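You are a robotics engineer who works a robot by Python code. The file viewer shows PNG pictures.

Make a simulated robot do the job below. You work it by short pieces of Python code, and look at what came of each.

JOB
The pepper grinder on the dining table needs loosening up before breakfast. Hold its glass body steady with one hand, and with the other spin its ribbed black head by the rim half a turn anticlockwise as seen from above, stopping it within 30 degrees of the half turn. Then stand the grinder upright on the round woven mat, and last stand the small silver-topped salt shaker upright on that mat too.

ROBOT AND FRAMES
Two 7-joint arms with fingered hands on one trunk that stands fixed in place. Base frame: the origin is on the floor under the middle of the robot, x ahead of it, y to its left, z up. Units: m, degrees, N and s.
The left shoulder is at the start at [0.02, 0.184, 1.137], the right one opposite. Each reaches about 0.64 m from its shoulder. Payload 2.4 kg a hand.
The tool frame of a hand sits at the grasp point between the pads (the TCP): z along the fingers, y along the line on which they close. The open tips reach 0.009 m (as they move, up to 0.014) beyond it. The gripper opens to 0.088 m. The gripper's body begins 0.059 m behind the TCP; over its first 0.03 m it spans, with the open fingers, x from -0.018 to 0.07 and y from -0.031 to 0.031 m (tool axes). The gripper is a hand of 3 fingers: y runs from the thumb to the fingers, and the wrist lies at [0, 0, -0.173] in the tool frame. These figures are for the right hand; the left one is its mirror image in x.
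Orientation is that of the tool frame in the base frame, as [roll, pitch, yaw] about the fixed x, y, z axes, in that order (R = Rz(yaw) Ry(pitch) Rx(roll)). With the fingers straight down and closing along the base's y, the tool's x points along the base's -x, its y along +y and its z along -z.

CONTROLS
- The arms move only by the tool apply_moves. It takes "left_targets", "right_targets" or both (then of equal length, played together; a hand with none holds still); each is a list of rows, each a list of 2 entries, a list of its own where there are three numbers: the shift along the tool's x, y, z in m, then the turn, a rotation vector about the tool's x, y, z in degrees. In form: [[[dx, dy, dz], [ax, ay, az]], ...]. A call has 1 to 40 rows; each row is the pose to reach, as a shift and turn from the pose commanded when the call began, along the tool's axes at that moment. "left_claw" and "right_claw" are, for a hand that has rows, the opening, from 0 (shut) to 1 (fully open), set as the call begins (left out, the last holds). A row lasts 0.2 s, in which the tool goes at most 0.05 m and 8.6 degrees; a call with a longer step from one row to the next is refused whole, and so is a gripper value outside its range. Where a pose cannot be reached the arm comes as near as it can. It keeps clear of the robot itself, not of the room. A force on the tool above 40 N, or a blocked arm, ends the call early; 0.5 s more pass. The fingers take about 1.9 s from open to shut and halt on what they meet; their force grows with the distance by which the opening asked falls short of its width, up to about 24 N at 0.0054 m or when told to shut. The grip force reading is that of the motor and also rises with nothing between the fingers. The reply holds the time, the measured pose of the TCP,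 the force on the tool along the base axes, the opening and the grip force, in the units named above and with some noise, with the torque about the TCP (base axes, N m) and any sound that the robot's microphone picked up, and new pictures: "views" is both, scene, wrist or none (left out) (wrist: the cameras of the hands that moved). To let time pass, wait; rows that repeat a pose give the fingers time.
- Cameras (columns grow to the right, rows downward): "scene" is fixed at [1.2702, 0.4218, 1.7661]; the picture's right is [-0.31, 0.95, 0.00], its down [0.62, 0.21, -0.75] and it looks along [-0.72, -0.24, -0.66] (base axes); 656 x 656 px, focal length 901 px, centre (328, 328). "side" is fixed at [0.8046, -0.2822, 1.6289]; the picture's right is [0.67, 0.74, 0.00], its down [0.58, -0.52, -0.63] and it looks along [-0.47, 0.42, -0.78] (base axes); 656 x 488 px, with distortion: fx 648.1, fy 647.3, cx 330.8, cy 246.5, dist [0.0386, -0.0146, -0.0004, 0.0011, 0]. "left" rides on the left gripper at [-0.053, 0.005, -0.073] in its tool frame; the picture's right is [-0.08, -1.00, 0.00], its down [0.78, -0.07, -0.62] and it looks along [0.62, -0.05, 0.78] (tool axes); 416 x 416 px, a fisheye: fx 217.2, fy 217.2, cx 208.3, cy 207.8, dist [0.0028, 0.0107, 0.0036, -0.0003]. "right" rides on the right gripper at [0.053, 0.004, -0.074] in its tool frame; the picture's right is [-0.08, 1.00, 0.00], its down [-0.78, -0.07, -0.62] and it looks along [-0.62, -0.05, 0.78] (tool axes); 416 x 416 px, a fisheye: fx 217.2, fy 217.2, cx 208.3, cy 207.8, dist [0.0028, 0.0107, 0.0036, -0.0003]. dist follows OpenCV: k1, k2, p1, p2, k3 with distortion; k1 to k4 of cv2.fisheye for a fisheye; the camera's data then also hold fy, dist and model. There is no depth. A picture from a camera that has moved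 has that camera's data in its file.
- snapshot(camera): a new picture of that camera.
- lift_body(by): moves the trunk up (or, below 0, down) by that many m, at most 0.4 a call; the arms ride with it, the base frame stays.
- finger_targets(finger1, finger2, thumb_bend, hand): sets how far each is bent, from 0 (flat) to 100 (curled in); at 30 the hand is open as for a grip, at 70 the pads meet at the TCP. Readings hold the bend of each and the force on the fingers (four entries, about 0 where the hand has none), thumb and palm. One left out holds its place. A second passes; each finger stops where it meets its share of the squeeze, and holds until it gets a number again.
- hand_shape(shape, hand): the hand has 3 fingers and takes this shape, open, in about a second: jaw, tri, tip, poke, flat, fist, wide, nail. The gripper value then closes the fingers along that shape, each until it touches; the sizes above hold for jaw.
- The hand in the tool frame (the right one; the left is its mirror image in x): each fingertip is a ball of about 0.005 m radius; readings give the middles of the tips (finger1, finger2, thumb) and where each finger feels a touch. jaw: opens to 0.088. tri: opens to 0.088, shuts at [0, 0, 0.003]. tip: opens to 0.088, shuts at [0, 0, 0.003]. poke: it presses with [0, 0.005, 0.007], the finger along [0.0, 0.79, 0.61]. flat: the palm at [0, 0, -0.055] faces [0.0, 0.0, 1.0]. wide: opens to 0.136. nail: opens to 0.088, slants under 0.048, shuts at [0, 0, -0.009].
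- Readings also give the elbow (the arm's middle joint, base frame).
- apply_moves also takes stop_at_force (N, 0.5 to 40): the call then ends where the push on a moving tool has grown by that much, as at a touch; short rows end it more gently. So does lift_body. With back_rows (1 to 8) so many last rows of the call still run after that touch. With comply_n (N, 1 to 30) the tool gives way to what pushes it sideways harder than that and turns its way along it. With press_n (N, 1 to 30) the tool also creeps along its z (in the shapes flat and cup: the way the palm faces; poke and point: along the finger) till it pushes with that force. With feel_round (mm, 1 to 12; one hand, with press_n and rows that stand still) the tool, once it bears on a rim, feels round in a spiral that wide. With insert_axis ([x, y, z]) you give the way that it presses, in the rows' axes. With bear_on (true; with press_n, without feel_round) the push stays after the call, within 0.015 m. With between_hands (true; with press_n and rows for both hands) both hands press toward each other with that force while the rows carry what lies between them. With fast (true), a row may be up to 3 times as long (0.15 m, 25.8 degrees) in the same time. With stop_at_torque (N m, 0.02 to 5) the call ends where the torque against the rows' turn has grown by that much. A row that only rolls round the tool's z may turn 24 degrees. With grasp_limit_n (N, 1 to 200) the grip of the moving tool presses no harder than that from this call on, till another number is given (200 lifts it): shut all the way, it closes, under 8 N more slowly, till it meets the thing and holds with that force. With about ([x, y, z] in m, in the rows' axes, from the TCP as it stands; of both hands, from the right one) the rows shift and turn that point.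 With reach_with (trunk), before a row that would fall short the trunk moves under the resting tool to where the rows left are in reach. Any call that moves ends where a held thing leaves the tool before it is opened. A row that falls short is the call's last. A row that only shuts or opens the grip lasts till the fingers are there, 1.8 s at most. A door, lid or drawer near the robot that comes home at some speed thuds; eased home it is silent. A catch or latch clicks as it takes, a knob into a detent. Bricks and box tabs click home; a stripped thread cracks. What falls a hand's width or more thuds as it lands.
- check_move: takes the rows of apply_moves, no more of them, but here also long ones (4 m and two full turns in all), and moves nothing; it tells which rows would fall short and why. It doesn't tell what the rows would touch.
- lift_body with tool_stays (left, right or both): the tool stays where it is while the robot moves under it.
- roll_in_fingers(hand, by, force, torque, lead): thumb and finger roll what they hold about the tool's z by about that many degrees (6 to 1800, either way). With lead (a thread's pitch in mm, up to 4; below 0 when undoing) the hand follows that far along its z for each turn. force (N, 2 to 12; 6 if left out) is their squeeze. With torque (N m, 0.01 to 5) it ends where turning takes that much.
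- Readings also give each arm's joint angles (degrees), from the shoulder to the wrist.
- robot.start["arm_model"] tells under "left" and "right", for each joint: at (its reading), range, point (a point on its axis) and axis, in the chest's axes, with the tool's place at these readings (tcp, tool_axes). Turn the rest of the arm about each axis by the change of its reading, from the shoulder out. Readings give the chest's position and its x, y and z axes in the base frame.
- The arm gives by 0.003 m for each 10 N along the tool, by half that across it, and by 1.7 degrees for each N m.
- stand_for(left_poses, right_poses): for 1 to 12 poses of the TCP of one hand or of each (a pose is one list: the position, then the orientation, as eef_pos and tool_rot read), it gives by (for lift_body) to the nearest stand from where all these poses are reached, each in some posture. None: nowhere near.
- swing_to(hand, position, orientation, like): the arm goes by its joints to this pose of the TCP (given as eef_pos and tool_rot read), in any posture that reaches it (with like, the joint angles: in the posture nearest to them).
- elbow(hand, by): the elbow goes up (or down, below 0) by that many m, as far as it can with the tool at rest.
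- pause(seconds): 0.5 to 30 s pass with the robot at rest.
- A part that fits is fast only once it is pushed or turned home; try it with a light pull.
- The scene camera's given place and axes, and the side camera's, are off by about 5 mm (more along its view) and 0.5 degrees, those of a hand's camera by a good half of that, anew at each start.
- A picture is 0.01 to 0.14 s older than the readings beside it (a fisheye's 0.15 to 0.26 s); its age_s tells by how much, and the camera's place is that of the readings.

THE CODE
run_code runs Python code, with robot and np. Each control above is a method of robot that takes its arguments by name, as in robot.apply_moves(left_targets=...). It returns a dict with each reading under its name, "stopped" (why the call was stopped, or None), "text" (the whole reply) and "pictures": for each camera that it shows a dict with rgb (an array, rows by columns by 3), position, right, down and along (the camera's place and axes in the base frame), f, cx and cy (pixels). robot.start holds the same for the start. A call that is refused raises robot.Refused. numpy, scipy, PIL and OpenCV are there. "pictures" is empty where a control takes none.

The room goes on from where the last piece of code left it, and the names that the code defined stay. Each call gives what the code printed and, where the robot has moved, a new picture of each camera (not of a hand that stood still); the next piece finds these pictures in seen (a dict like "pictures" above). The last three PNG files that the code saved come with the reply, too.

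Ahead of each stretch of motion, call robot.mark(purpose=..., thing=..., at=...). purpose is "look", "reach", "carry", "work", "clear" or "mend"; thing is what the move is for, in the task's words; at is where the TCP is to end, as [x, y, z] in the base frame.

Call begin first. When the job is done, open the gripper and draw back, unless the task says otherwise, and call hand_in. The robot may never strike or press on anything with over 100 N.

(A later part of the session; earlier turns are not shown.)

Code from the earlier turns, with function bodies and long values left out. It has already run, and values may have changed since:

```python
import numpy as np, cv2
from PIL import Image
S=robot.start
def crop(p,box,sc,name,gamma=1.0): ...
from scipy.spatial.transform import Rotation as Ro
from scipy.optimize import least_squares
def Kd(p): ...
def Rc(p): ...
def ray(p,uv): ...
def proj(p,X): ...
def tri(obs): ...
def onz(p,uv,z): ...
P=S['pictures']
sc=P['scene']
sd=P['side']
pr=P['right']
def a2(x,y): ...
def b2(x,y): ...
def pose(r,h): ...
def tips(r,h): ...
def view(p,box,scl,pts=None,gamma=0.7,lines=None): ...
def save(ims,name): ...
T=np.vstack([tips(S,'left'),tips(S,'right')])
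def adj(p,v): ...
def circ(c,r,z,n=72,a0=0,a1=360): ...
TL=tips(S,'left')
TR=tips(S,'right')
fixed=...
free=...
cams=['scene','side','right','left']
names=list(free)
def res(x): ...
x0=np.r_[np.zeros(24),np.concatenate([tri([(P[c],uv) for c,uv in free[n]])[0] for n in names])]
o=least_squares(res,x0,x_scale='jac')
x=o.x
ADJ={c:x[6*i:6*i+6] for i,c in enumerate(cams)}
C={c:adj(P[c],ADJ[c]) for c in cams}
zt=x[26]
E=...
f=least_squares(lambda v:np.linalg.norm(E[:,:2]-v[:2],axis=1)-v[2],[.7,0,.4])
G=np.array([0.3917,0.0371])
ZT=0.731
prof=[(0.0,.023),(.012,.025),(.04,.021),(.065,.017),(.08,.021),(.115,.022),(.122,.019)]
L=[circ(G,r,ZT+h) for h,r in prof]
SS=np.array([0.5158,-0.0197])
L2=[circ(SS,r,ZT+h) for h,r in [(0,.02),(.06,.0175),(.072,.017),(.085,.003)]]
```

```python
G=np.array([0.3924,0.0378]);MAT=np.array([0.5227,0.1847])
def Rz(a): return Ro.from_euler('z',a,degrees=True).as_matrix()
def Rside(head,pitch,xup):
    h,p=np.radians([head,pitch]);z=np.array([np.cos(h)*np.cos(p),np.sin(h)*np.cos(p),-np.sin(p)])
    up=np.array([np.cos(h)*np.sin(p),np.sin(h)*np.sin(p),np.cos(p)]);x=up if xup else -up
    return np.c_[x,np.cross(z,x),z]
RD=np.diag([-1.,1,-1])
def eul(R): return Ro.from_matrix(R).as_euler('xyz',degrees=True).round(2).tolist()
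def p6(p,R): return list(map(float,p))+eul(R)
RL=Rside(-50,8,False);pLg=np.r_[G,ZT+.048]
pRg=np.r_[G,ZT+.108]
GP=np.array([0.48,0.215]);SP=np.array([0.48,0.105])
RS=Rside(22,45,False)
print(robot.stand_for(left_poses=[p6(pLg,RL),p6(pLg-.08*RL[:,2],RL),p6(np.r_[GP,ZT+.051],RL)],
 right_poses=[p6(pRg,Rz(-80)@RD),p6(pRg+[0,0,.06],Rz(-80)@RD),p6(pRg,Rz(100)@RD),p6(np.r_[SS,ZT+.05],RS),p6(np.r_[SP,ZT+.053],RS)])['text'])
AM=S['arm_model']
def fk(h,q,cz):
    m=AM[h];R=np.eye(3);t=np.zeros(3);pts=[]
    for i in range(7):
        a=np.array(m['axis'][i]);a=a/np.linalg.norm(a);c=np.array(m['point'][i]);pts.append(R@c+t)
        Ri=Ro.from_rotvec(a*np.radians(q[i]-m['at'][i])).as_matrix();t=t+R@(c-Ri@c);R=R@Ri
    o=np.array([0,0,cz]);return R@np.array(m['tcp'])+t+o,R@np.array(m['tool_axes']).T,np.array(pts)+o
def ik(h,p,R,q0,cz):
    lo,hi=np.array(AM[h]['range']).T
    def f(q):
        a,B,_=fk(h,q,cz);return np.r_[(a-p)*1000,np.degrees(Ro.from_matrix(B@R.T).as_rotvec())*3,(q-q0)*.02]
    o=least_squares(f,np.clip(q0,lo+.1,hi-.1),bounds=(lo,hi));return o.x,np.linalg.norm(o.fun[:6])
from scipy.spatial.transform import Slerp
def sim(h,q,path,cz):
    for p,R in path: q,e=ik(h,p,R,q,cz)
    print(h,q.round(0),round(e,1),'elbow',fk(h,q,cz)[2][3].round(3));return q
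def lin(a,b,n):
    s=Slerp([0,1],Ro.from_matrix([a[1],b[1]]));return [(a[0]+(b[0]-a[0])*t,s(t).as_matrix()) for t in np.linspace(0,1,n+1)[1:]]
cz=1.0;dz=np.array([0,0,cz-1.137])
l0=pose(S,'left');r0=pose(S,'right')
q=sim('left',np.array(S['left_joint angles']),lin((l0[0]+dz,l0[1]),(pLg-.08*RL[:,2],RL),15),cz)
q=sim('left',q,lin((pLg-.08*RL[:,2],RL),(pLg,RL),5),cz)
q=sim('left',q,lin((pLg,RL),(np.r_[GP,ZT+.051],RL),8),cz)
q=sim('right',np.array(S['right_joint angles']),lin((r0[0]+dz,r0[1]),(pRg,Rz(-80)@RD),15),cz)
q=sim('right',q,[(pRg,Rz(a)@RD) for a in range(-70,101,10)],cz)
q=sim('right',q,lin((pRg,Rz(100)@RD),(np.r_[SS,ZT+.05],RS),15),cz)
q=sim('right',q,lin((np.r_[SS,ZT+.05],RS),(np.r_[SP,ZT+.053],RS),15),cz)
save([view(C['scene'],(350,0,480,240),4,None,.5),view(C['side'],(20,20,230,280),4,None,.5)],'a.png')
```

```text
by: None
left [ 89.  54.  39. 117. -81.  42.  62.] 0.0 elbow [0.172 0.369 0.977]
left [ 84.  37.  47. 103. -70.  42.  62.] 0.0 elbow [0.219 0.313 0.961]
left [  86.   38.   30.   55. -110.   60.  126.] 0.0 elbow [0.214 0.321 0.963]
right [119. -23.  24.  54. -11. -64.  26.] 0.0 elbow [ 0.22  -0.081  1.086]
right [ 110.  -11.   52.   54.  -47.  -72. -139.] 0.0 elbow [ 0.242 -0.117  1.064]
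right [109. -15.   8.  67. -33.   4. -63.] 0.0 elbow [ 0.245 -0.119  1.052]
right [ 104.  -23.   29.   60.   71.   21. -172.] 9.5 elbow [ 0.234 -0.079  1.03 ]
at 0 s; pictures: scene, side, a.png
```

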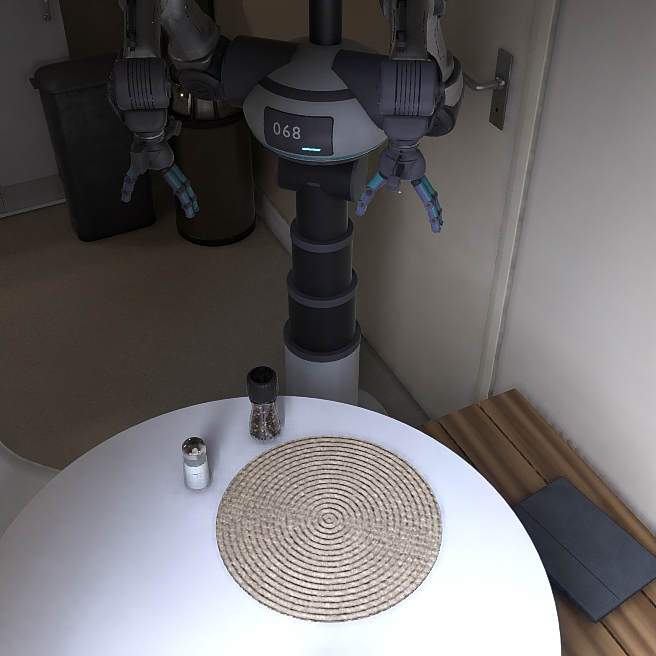

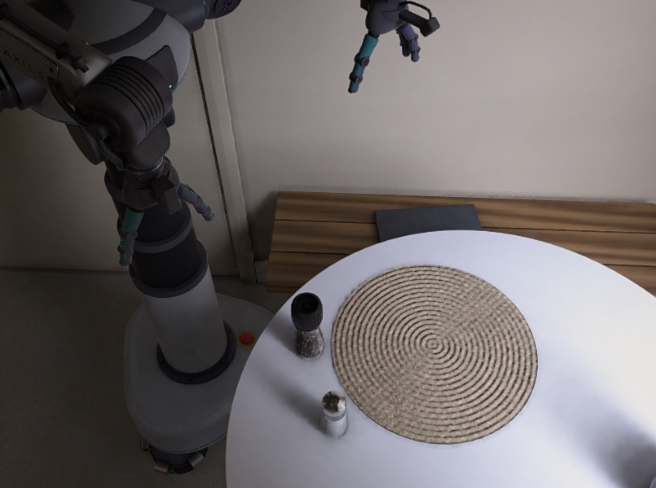

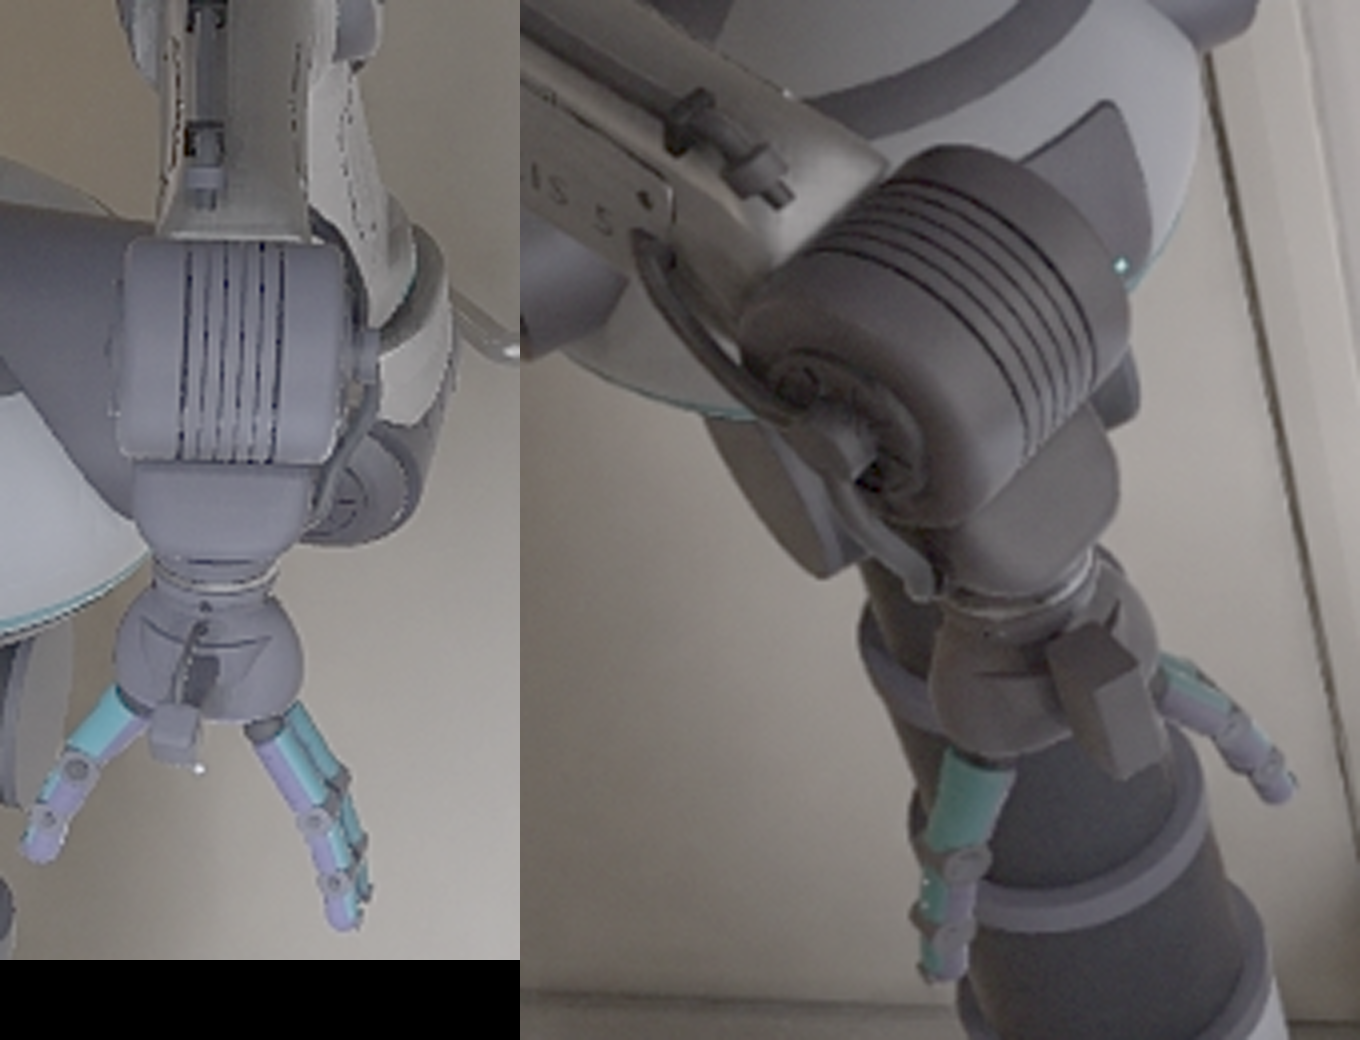

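```python
def sf(l=None,r=None):
    k={}
    if l: k['left_poses']=[p6(*a) for a in l]
    if r: k['right_poses']=[p6(*a) for a in r]
    return robot.stand_for(**k)['text']
for n,a in [('grasp',(pLg,RL)),('pre',(pLg-.08*RL[:,2],RL)),('place',(np.r_[GP,ZT+.051],RL))]: print('L',n,sf(l=[a]))
for n,a in [('g',(pRg,Rz(-80)@RD)),('pre',(pRg+[0,0,.06],Rz(-80)@RD)),('end',(pRg,Rz(100)@RD)),('salt',(np.r_[SS,ZT+.05],RS)),('saltp',(np.r_[SP,ZT+.053],RS))]: print('R',n,sf(r=[a]))
def box(p,R,lo,hi):
    c=np.array([[x,y,z] for x in(lo[0],hi[0]) for y in(lo[1],hi[1]) for z in(lo[2],hi[2])])@R.T+p
    return [c[[i,j]] for i in range(8) for j in range(i) if bin(i^j).count('1')==1]
Lb=box(*r0,(-.018,-.031,-.089),(.07,.031,-.059))+box(*l0,(-.07,-.031,-.089),(.018,.031,-.059))
pts=np.array([P['right']['position'],P['left']['position']])
save([view(C['scene'],(100,100,210,230),6,pts,.5,Lb),view(C['side'],(90,130,230,280),6,pts,.5,Lb)],'a.png')
save([view(C['scene'],(350,110,460,240),6,pts,.5,Lb),view(C['side'],(330,0,460,110),6,pts,.5,Lb)],'b.png')
```

```text
L grasp by: -0.1
L pre by: -0.1
L place by: -0.3
R g by: -0.1
R pre by: 0.0
R end by: -0.1
R salt by: -0.2
R saltp by: -0.2
at 0 s; pictures: scene, side, a.png, b.png
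```

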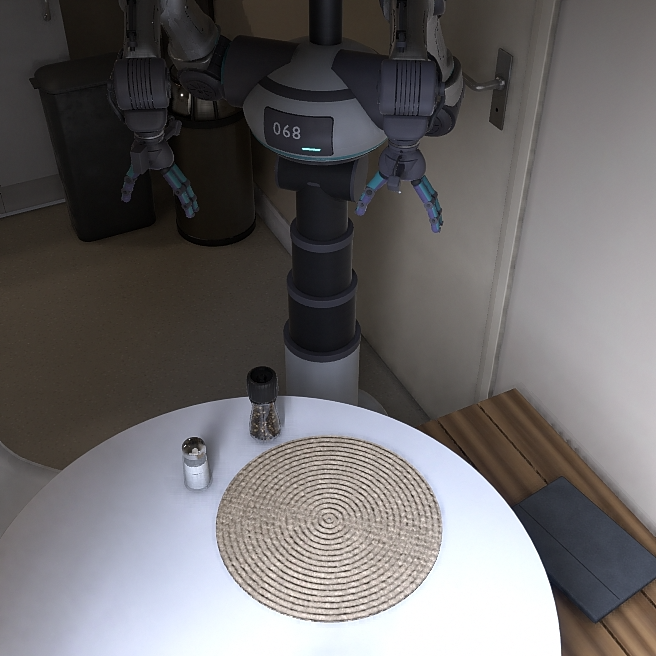

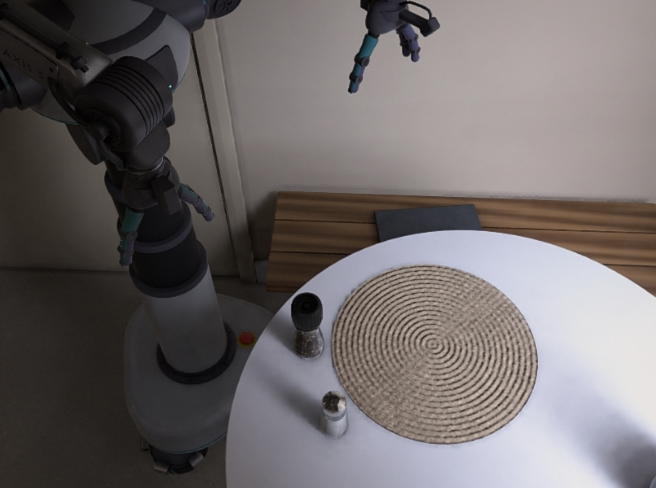

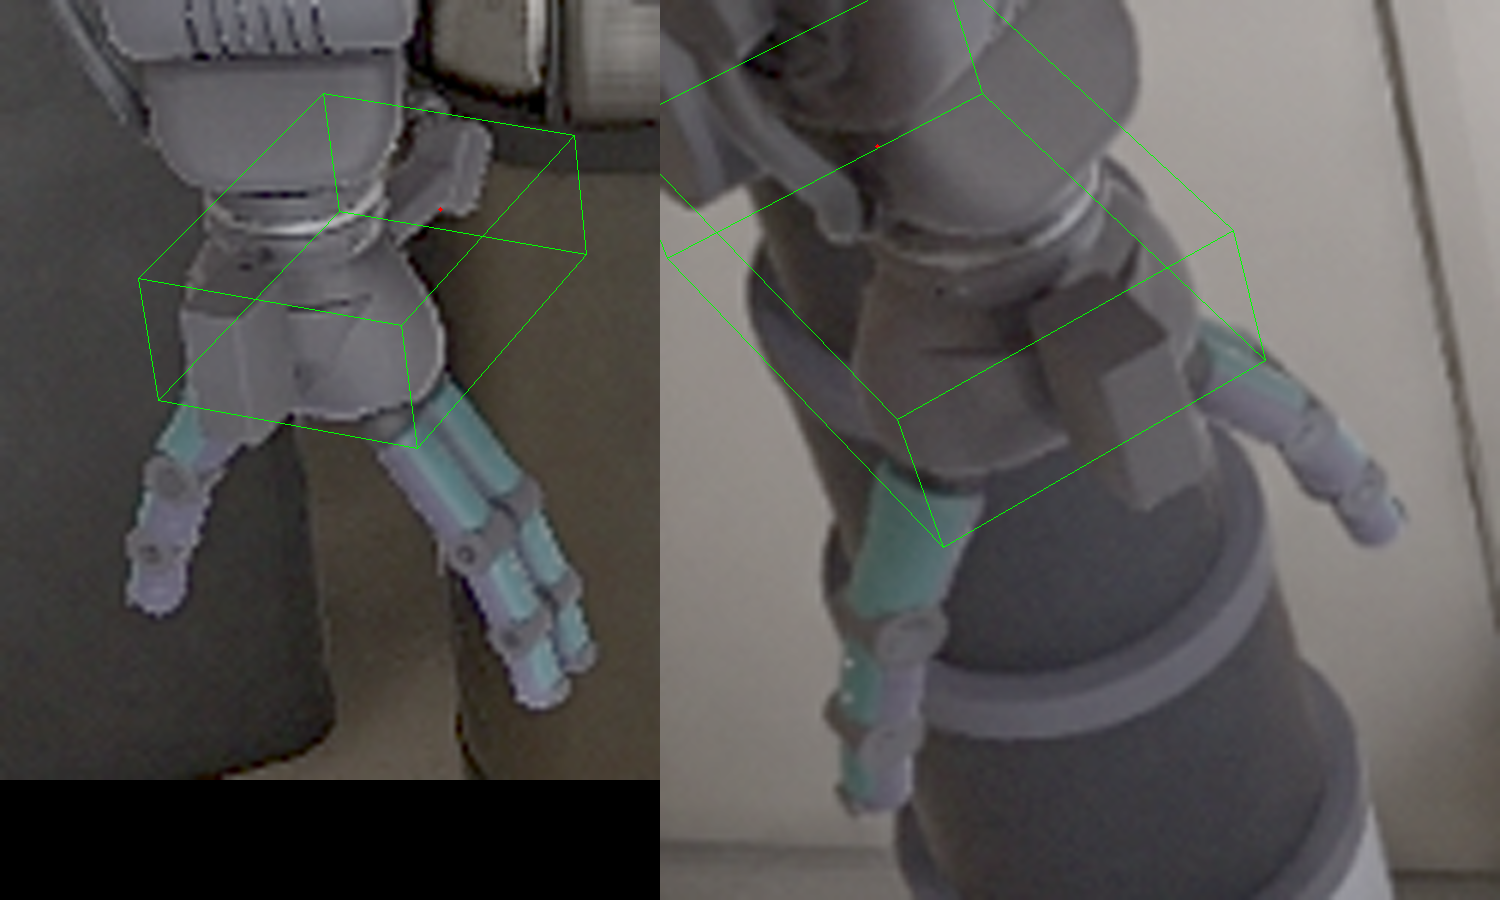

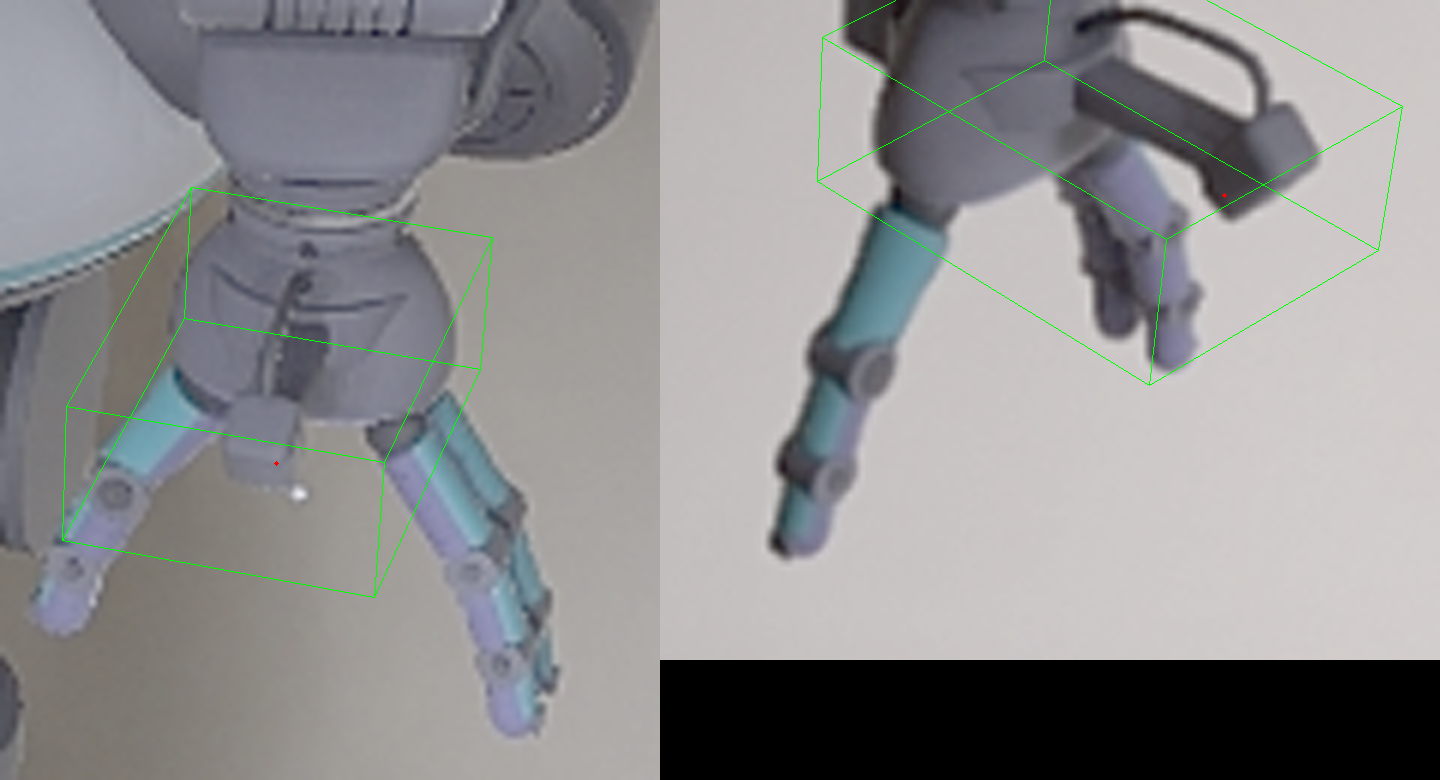

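```python
def a3(x,y): return (100+(x+.5)/6-.5,100+(y+.5)/6-.5)
def b3(x,y): return (90+(x-660+.5)/6-.5,130+(y+.5)/6-.5)
for A,B in [((245,448),(1222,470)),((172,425),(1143,512)),((243,335),(1183,342))]:
    X,e=tri([(C['scene'],a3(*A)),(C['side'],b3(*B))]);print(((X-r0[0])@r0[1]).round(3),e)
print(proj(C['side'],[l0[0]+l0[1]@np.array(v) for v in [(.02,0,-.08),(.04,0,-.08),(.04,0,-.065)]]))
def rows_from(base,path):
    p0,R0=base
    return [[(R0.T@(p-p0)).tolist(),np.degrees(Ro.from_matrix(R0.T@R).as_rotvec()).tolist()] for p,R in path]
def ease(n,a=.25):
    u=(np.arange(n)+.5)/n;v=np.minimum(1,np.minimum(u,1-u)/a+.1);s=np.cumsum(v);return s/s[-1]
def bez(ps,t):
    ps=[np.array(p,float) for p in ps]
    while len(ps)>1: ps=[a+(b-a)*t for a,b in zip(ps,ps[1:])]
    return ps[0]
def curve(ps,R0,R1,n,ra=0,rb=1,a=.25):
    s=Slerp([0,1],Ro.from_matrix([R0,R1]))
    return [(bez(ps,t),s(np.clip((t-ra)/(rb-ra),0,1)).as_matrix()) for t in ease(n,a)]
def steps(base,path):
    q=[base]+path
    return round(max(np.linalg.norm(a[0]-b[0]) for a,b in zip(q,q[1:])),4),round(max(np.degrees(Ro.from_matrix(a[1].T@b[1]).magnitude()) for a,b in zip(q,q[1:])),2)
DZ=np.array([0,0,-.15])
lA=(l0[0]+DZ,RD);rA=(r0[0]+DZ,RD)
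RL=Rside(-45,10,False);pLg=np.r_[G,ZT+.049]
pLpre=pLg-.055*RL[:,2]
RR0=Rz(-82)@RD;pRpre=np.r_[G,ZT+.165]
pathL=curve([lA[0],[.33,.17,.89],pLpre-.06*RL[:,2],pLpre],RD,RL,15,0,1,.2)
pathR=curve([rA[0],[.385,0.0,.95],pRpre],RD,RR0,15,0,1,.2)
print(steps(lA,pathL),steps(rA,pathR))
GP=np.array([0.465,0.205])
chkL=pathL+[(pLg,RL),(pLg+[0,0,.03],RL),(np.r_[GP,ZT+.08],RL),(np.r_[GP,ZT+.052],RL)]
chkR=pathR+[(pRg,RR0)]+[(pRg,Rz(a)@RR0) for a in range(20,181,20)]+[(pRpre,Rz(180)@RR0)]
print(robot.check_move(left_targets=rows_from(lA,chkL))['text'])
print(robot.check_move(right_targets=rows_from(rA,chkR))['text'])
save([view(C['side'],(330,0,460,110),8,None,.45)],'a.png')
```

```text
[-0.046  0.006 -0.071] [array([ 0.3, -0.7]), array([0.3, 0.9])]
[-0.048 -0.009 -0.075] [array([ 0.2, -0.6]), array([0.2, 0.7])]
[-0.042  0.007 -0.096] [array([ 0.3, -0.7]), array([0.3, 1. ])]
[[374.76481166   2.19891353]
 [362.7308852   -4.74059039]
 [362.24419203   7.15093347]]
(np.float64(0.0254), np.float64(7.13)) (np.float64(0.0166), np.float64(6.51))
every row is in reach
left fingertips at the last pose, as now bent (base frame): [[0.502, 0.237, 0.94], [0.5, 0.239, 0.925], [0.431, 0.168, 0.933]]
every row is in reach
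right fingertips at the last pose, as now bent (base frame): [[0.345, 0.022, 1.043], [0.343, 0.038, 1.043], [0.442, 0.044, 1.044]]
at 0 s; pictures: scene, side, a.png
```

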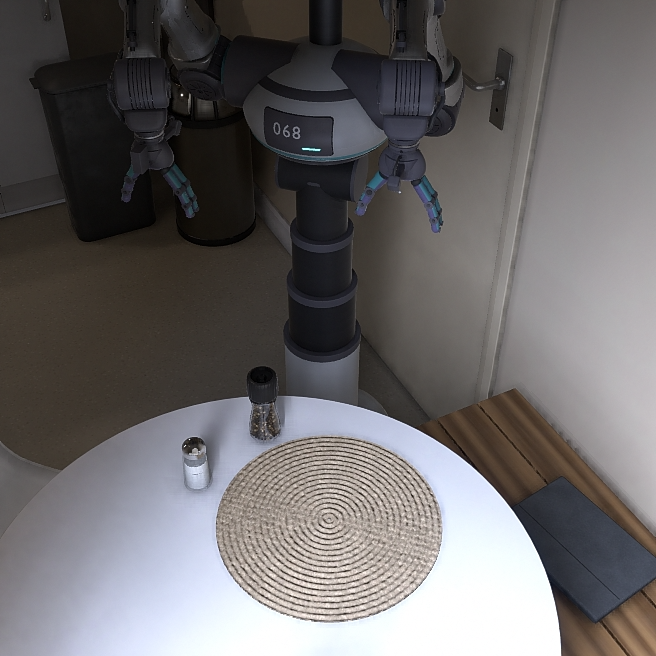

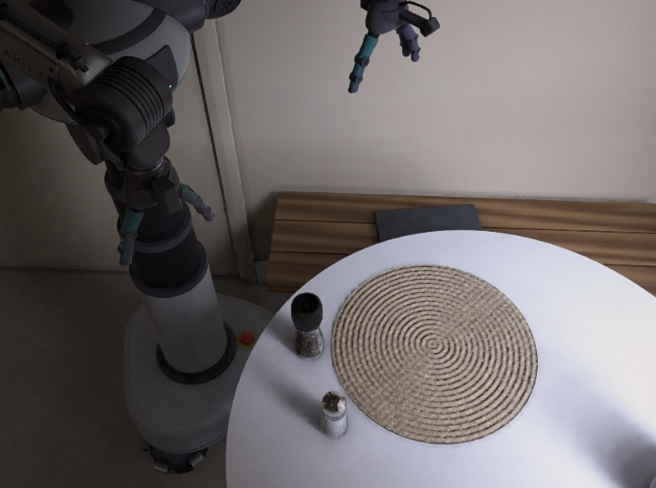

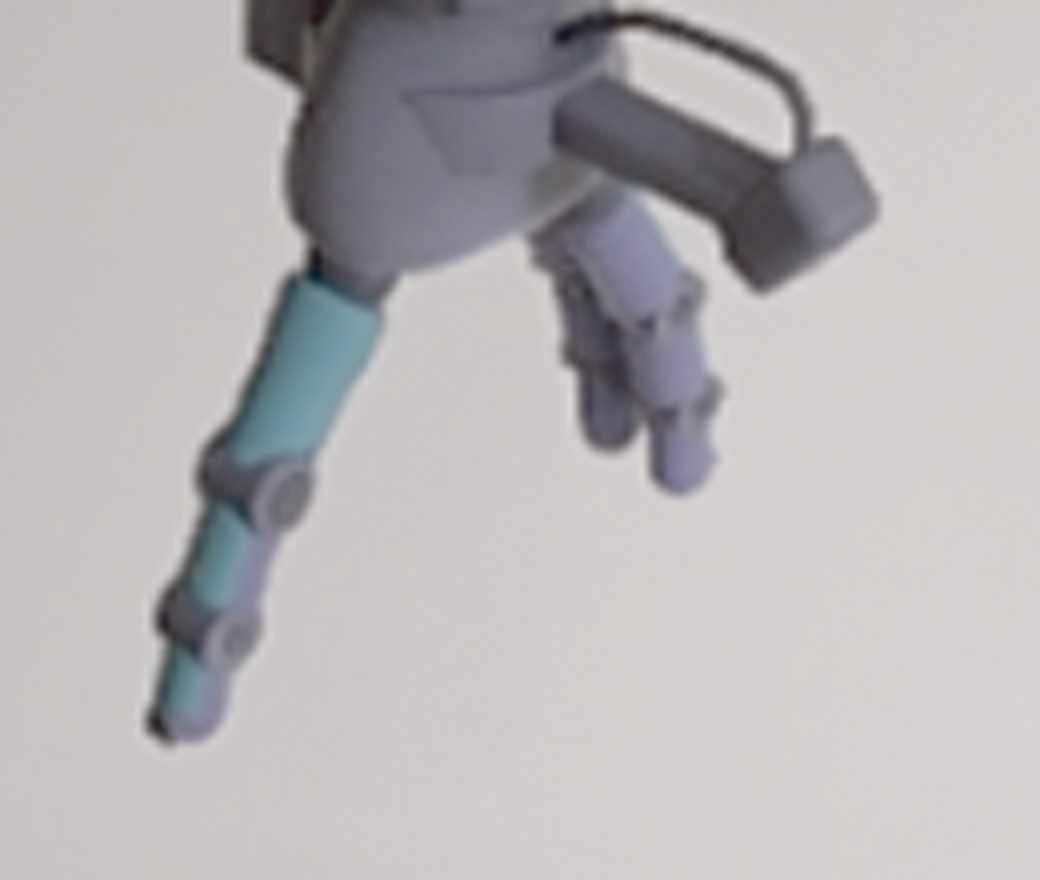

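```python
RL=Rside(-45,12,False);pLg=np.r_[G,ZT+.049];pLpre=pLg-.055*RL[:,2]
def rep(r,hs=('left','right')):
    print('t',r['t'],'stopped',r['stopped'],'chest',r['chest position'])
    for h in hs:
        print(h,*[f"{k}={r[h+'_'+k]}" for k in('eef_pos','tool_rot','ft_force','wrist_torque','gripper_width','grip_force','finger forces','fingertips','joint angles','elbow')])
CMD={}
def go(left=None,right=None,**k):
    if left is not None: k['left_targets']=rows_from(CMD['left'],left)
    if right is not None: k['right_targets']=rows_from(CMD['right'],right)
    r=robot.apply_moves(**k)
    for h,pa in(('left',left),('right',right)):
        if pa is not None: CMD[h]=pa[-1] if r['stopped'] is None else pose(r,h)
    return r
robot.mark(purpose='reach',thing='pepper grinder',at=pLpre.round(3).tolist())
r=robot.lift_body(by=-0.15);rep(r)
CMD['left']=((pose(r,'left')[0]+l0[0]+DZ)/2,RD);CMD['right']=((pose(r,'right')[0]+r0[0]+DZ)/2,RD)
assert r['stopped'] is None and abs(r['left_eef_pos'][2]-lA[0][2])<.003
pathL=curve([CMD['left'][0],[.33,.17,.89],pLpre-.06*RL[:,2],pLpre],RD,RL,14,0,1,.2)
pathR=curve([CMD['right'][0],[.385,0.0,.95],pRpre],RD,RR0,14,0,1,.2)
print(steps(CMD['left'],pathL),steps(CMD['right'],pathR))
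r=go(pathL,pathR);print(r['text']);print(CMD['left'][0],eul(RL),CMD['right'][0],eul(RR0))
```

```text
t 2.4 stopped None chest [0.0002, -0.0003, 0.9873]
left eef_pos=[0.3454, 0.2173, 0.9913] tool_rot=[-179.9, 0.0, 180.0] ft_force=[0.4, -0.2, 0.2] wrist_torque=[0.03, 0.03, 0.0] gripper_width=0.0879 grip_force=0.1 finger forces=[0.0, 0.1, 0.0, 0.1, 0.0, 0.0] fingertips=[[-0.0084, 0.049, 0.0032], [0.0074, 0.0492, 0.0028], [-0.0002, -0.0497, 0.0028]] joint angles=[158.5, -5.8, -14.3, 86.5, 10.9, -74.1, 75.6] elbow=[0.1304, 0.1663, 1.1994]
right eef_pos=[0.3542, -0.1157, 0.9482] tool_rot=[-180.0, -0.1, -180.0] ft_force=[-1.0, 1.0, -0.3] wrist_torque=[0.0, 0.01, -0.02] gripper_width=0.0879 grip_force=0.0 finger forces=[0.0, 0.0, 0.0, 0.0, 0.0, 0.1] fingertips=[[0.0078, 0.0487, 0.0046], [-0.0083, 0.0483, 0.0041], [0.0002, -0.0504, 0.0037]] joint angles=[151.2, 4.8, 21.8, 88.0, -15.6, -67.1, -66.6] elbow=[0.1558, -0.1952, 1.185]
(np.float64(0.0274), np.float64(7.47)) (np.float64(0.0185), np.float64(6.94))
t: 5.6
left_eef_pos: [0.3531, 0.0742, 0.7908]
left_tool_rot: [179.5, 77.7, 134.6]
left_ft_force: [0.7, 0.3, -0.3]
left_wrist_torque: [0.02, -0.01, -0.03]
left_gripper_width: 0.0879
left_grip_force: 0.0
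left_shape: jaw
left_bend: [30.0, 30.0, 30.0]
left_finger forces: [0.0, 0.0, 0.1, 0.1, 0.0, 0.0]
left_fingertips: [[-0.0084, 0.049, 0.0032], [0.0074, 0.0492, 0.0028], [-0.0002, -0.0497, 0.0028]]
left_joint angles: [95.5, 47.7, 38.1, 123.2, -56.1, 44.8, 47.0]
left_elbow: [0.1942, 0.3502, 0.9828]
right_eef_pos: [0.393, 0.0368, 0.8969]
right_tool_rot: [-179.9, -0.1, 98.1]
right_ft_force: [0.5, -0.1, 0.5]
right_wrist_torque: [-0.04, 0.01, 0.01]
right_gripper_width: 0.0879
right_grip_force: 0.0
right_shape: jaw
right_bend: [30.0, 30.0, 30.0]
right_finger forces: [0.0, 0.0, 0.0, 0.1, 0.0, 0.0]
right_fingertips: [[0.0078, 0.0487, 0.0046], [-0.0083, 0.0483, 0.0041], [0.0002, -0.0504, 0.0037]]
right_joint angles: [125.0, -18.7, 33.5, 48.5, -17.9, -76.9, 30.2]
right_elbow: [0.2128, -0.094, 1.0949]
left joints allow a turn about the tool's z of: [270.0, -260.0]
right joints allow a turn about the tool's z of: [140.0, -220.0]
trunk travel left (down, up): [-0.2, 0.63]
chest position: [0.0006, -0.0002, 0.9858]
chest axes: [[1.0, 0.0, -0.0003], [0.0, 1.0, 0.0], [0.0003, 0.0, 1.0]]
[0.35435899 0.07584101 0.79143514] [180.0, 78.0, 135.0] [0.3924 0.0378 0.896 ] [180.0, 0.0, 98.0]
at 6 s; pictures: scene, right, left, side
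```

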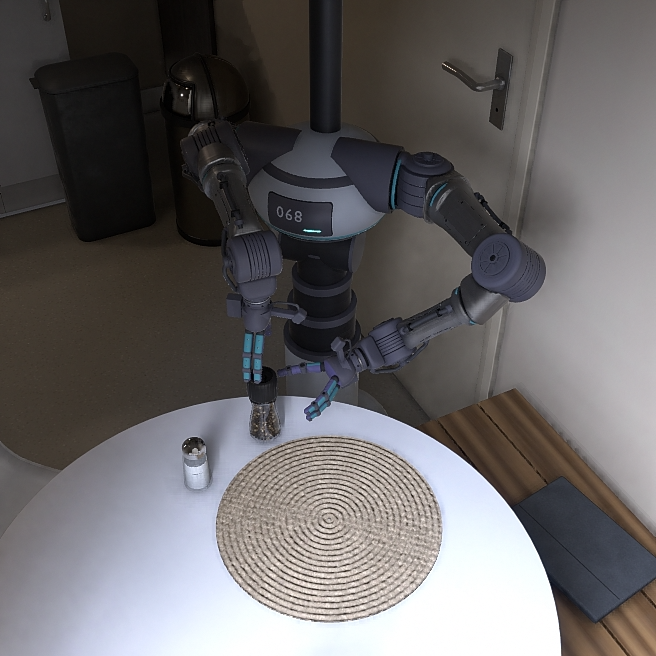

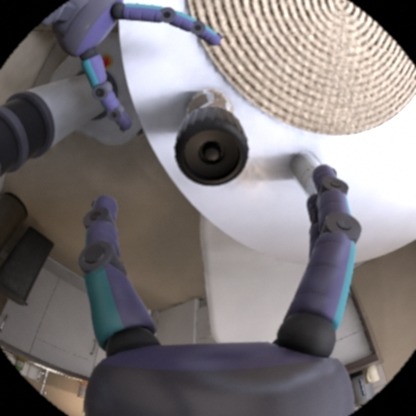

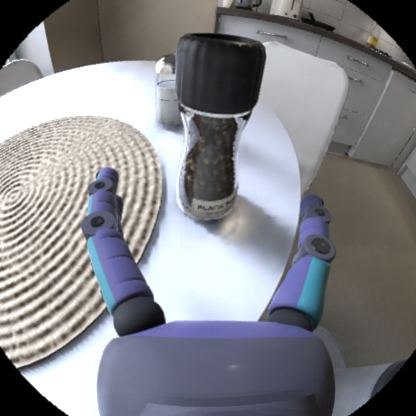

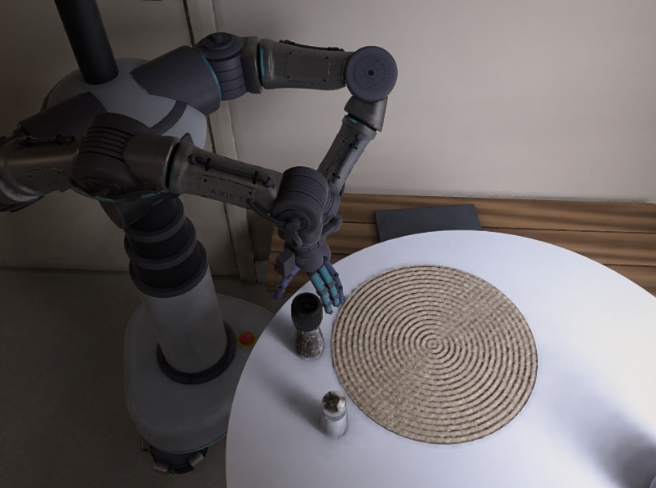

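```python
def snap(c):
    r=robot.snapshot(camera=c);return r['pictures'][c]
def hadj(p,c,v=None):
    v=ADJ[c] if v is None else v
    if c in('scene','side'): return adj(p,v)
    M=Rc(p).T@Rc(P[c]);return adj(p,np.r_[M@v[:3],M@v[3:]])
P2={c:snap(c) for c in cams}
prof=[(0.0,.022),(.012,.024),(.04,.020),(.065,.017),(.082,.021),(.105,.023),(.122,.0195)]
L=[circ(G,r_,ZT+h) for h,r_ in prof]
save([view(P2['left'],(160,20,280,230),5,None,.6),view(hadj(P2['left'],'left'),(160,20,280,230),5,None,.6,L)],'a.png')
save([view(P2['right'],(160,75,265,200),7,None,.6),view(hadj(P2['right'],'right'),(160,75,265,200),7,None,.6,L)],'b.png')
```

```text
at 6 s; pictures: a.png, b.png
```

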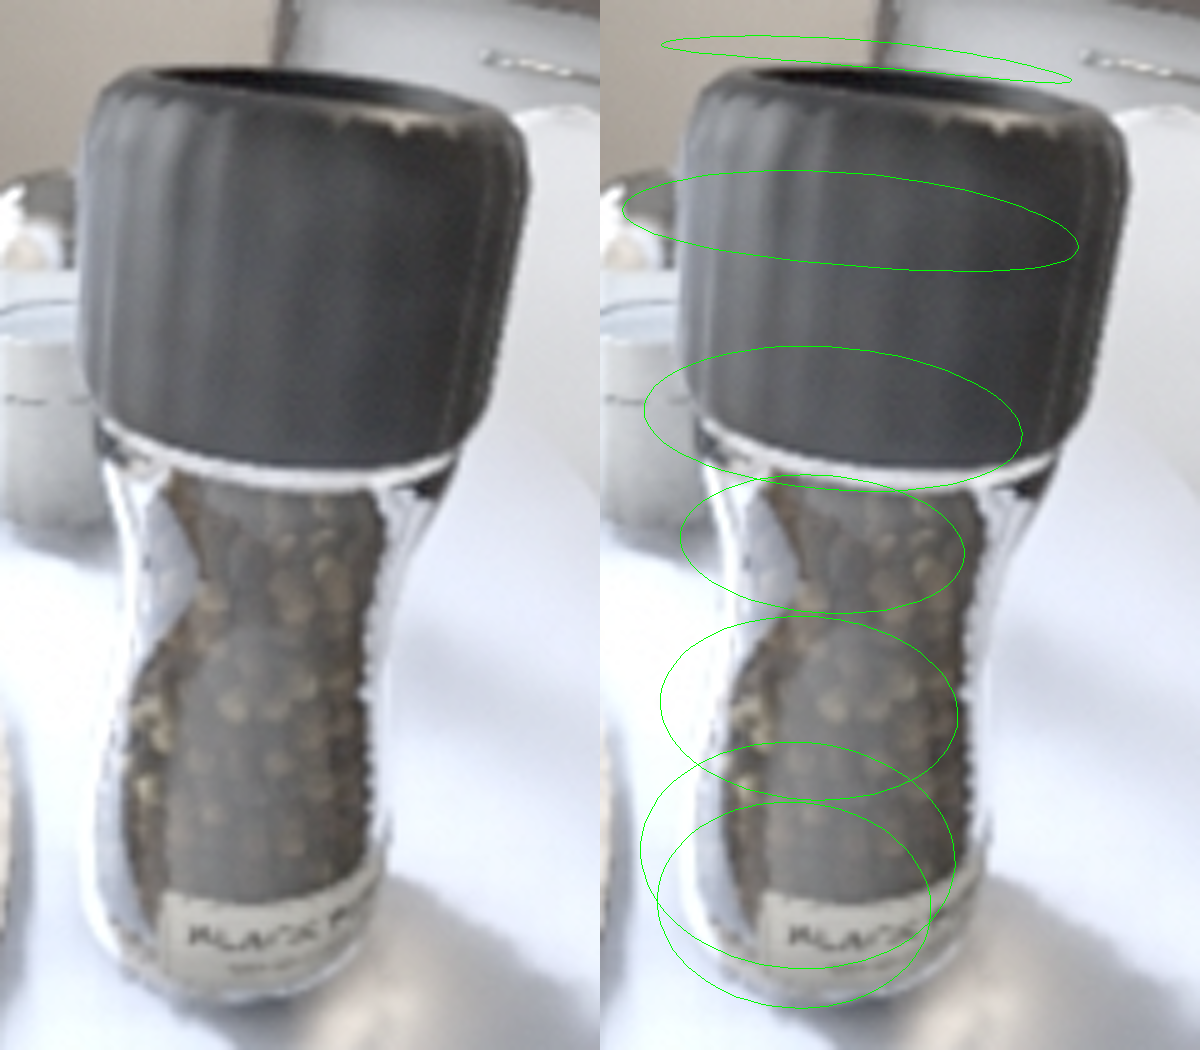

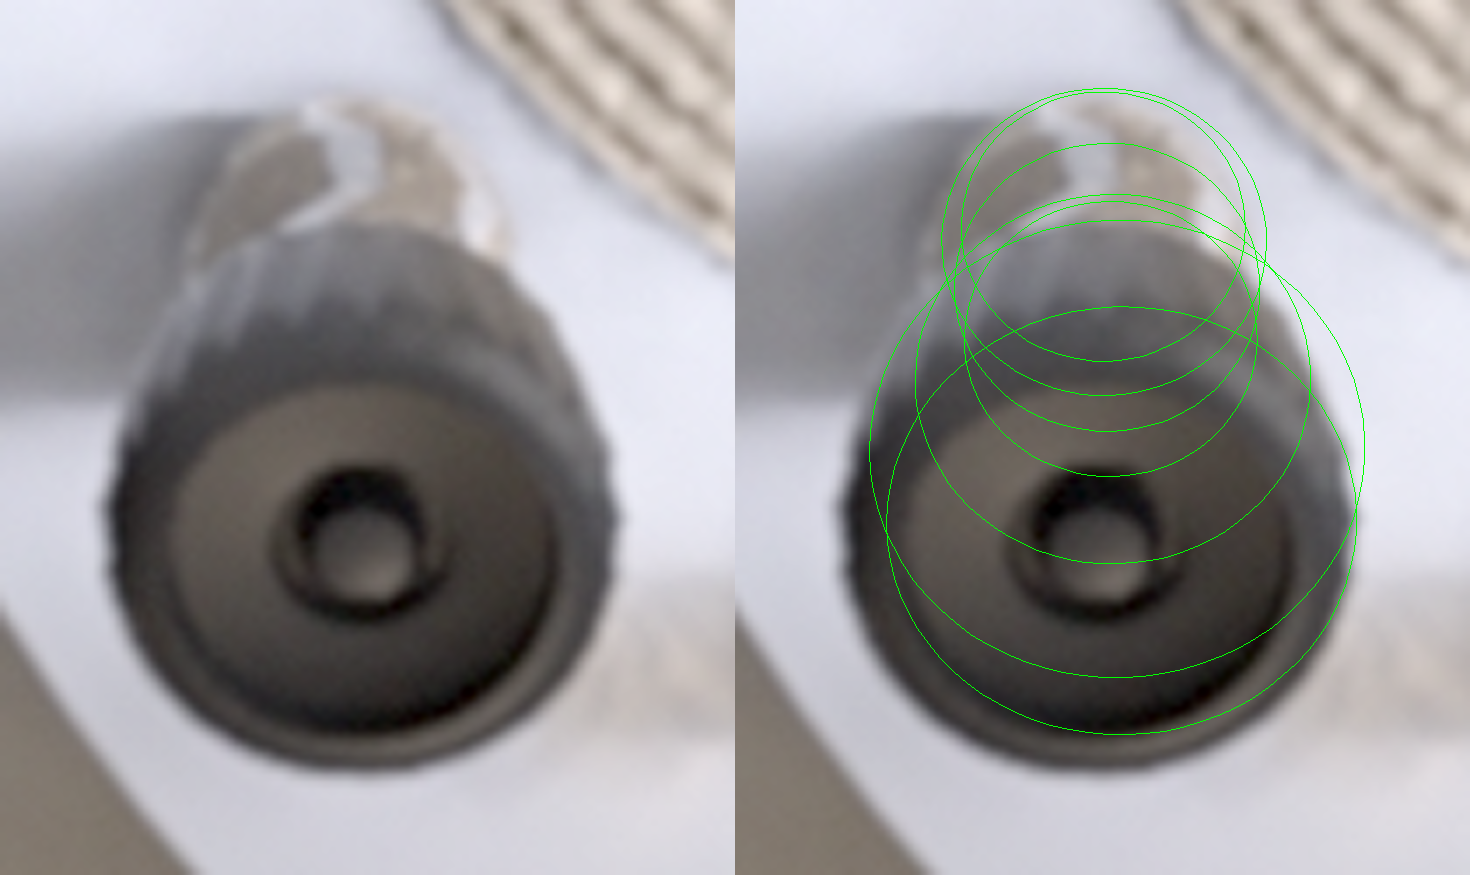

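```python
r2=robot.snapshot(camera='scene');print(r2.keys())
r2=r
TL2=tips(r2,'left');TR2=tips(r2,'right')
def ball(p,X,rad=.006):
    d=X-p['position'];d/=np.linalg.norm(d);u=np.cross(d,[.3,.2,1]);u/=np.linalg.norm(u);v=np.cross(d,u);a=np.linspace(0,2*np.pi,30)
    return X+rad*(np.outer(np.cos(a),u)+np.outer(np.sin(a),v))
def vb(p,box,s,T,g=.55): return view(p,box,s,T,g,[ball(p,X) for X in T])
save([vb(P2['left'],(80,155,140,225),10,TL2),vb(P2['left'],(285,180,345,250),10,TL2)],'a.png')
save([vb(P2['right'],(75,180,135,250),10,TR2),vb(P2['right'],(295,155,355,225),10,TR2)],'b.png')
save([vb(P2['right'],(100,95,145,145),10,TL2),vb(P2['right'],(190,15,235,60),10,TL2),vb(hadj(P2['scene'],'scene'),(235,355,335,430),7,np.vstack([TL2,TR2]))],'c.png')
```

```text
dict_keys(['stopped', 'text', 'taken', 'pictures'])
at 6 s; pictures: a.png, b.png, c.png
```

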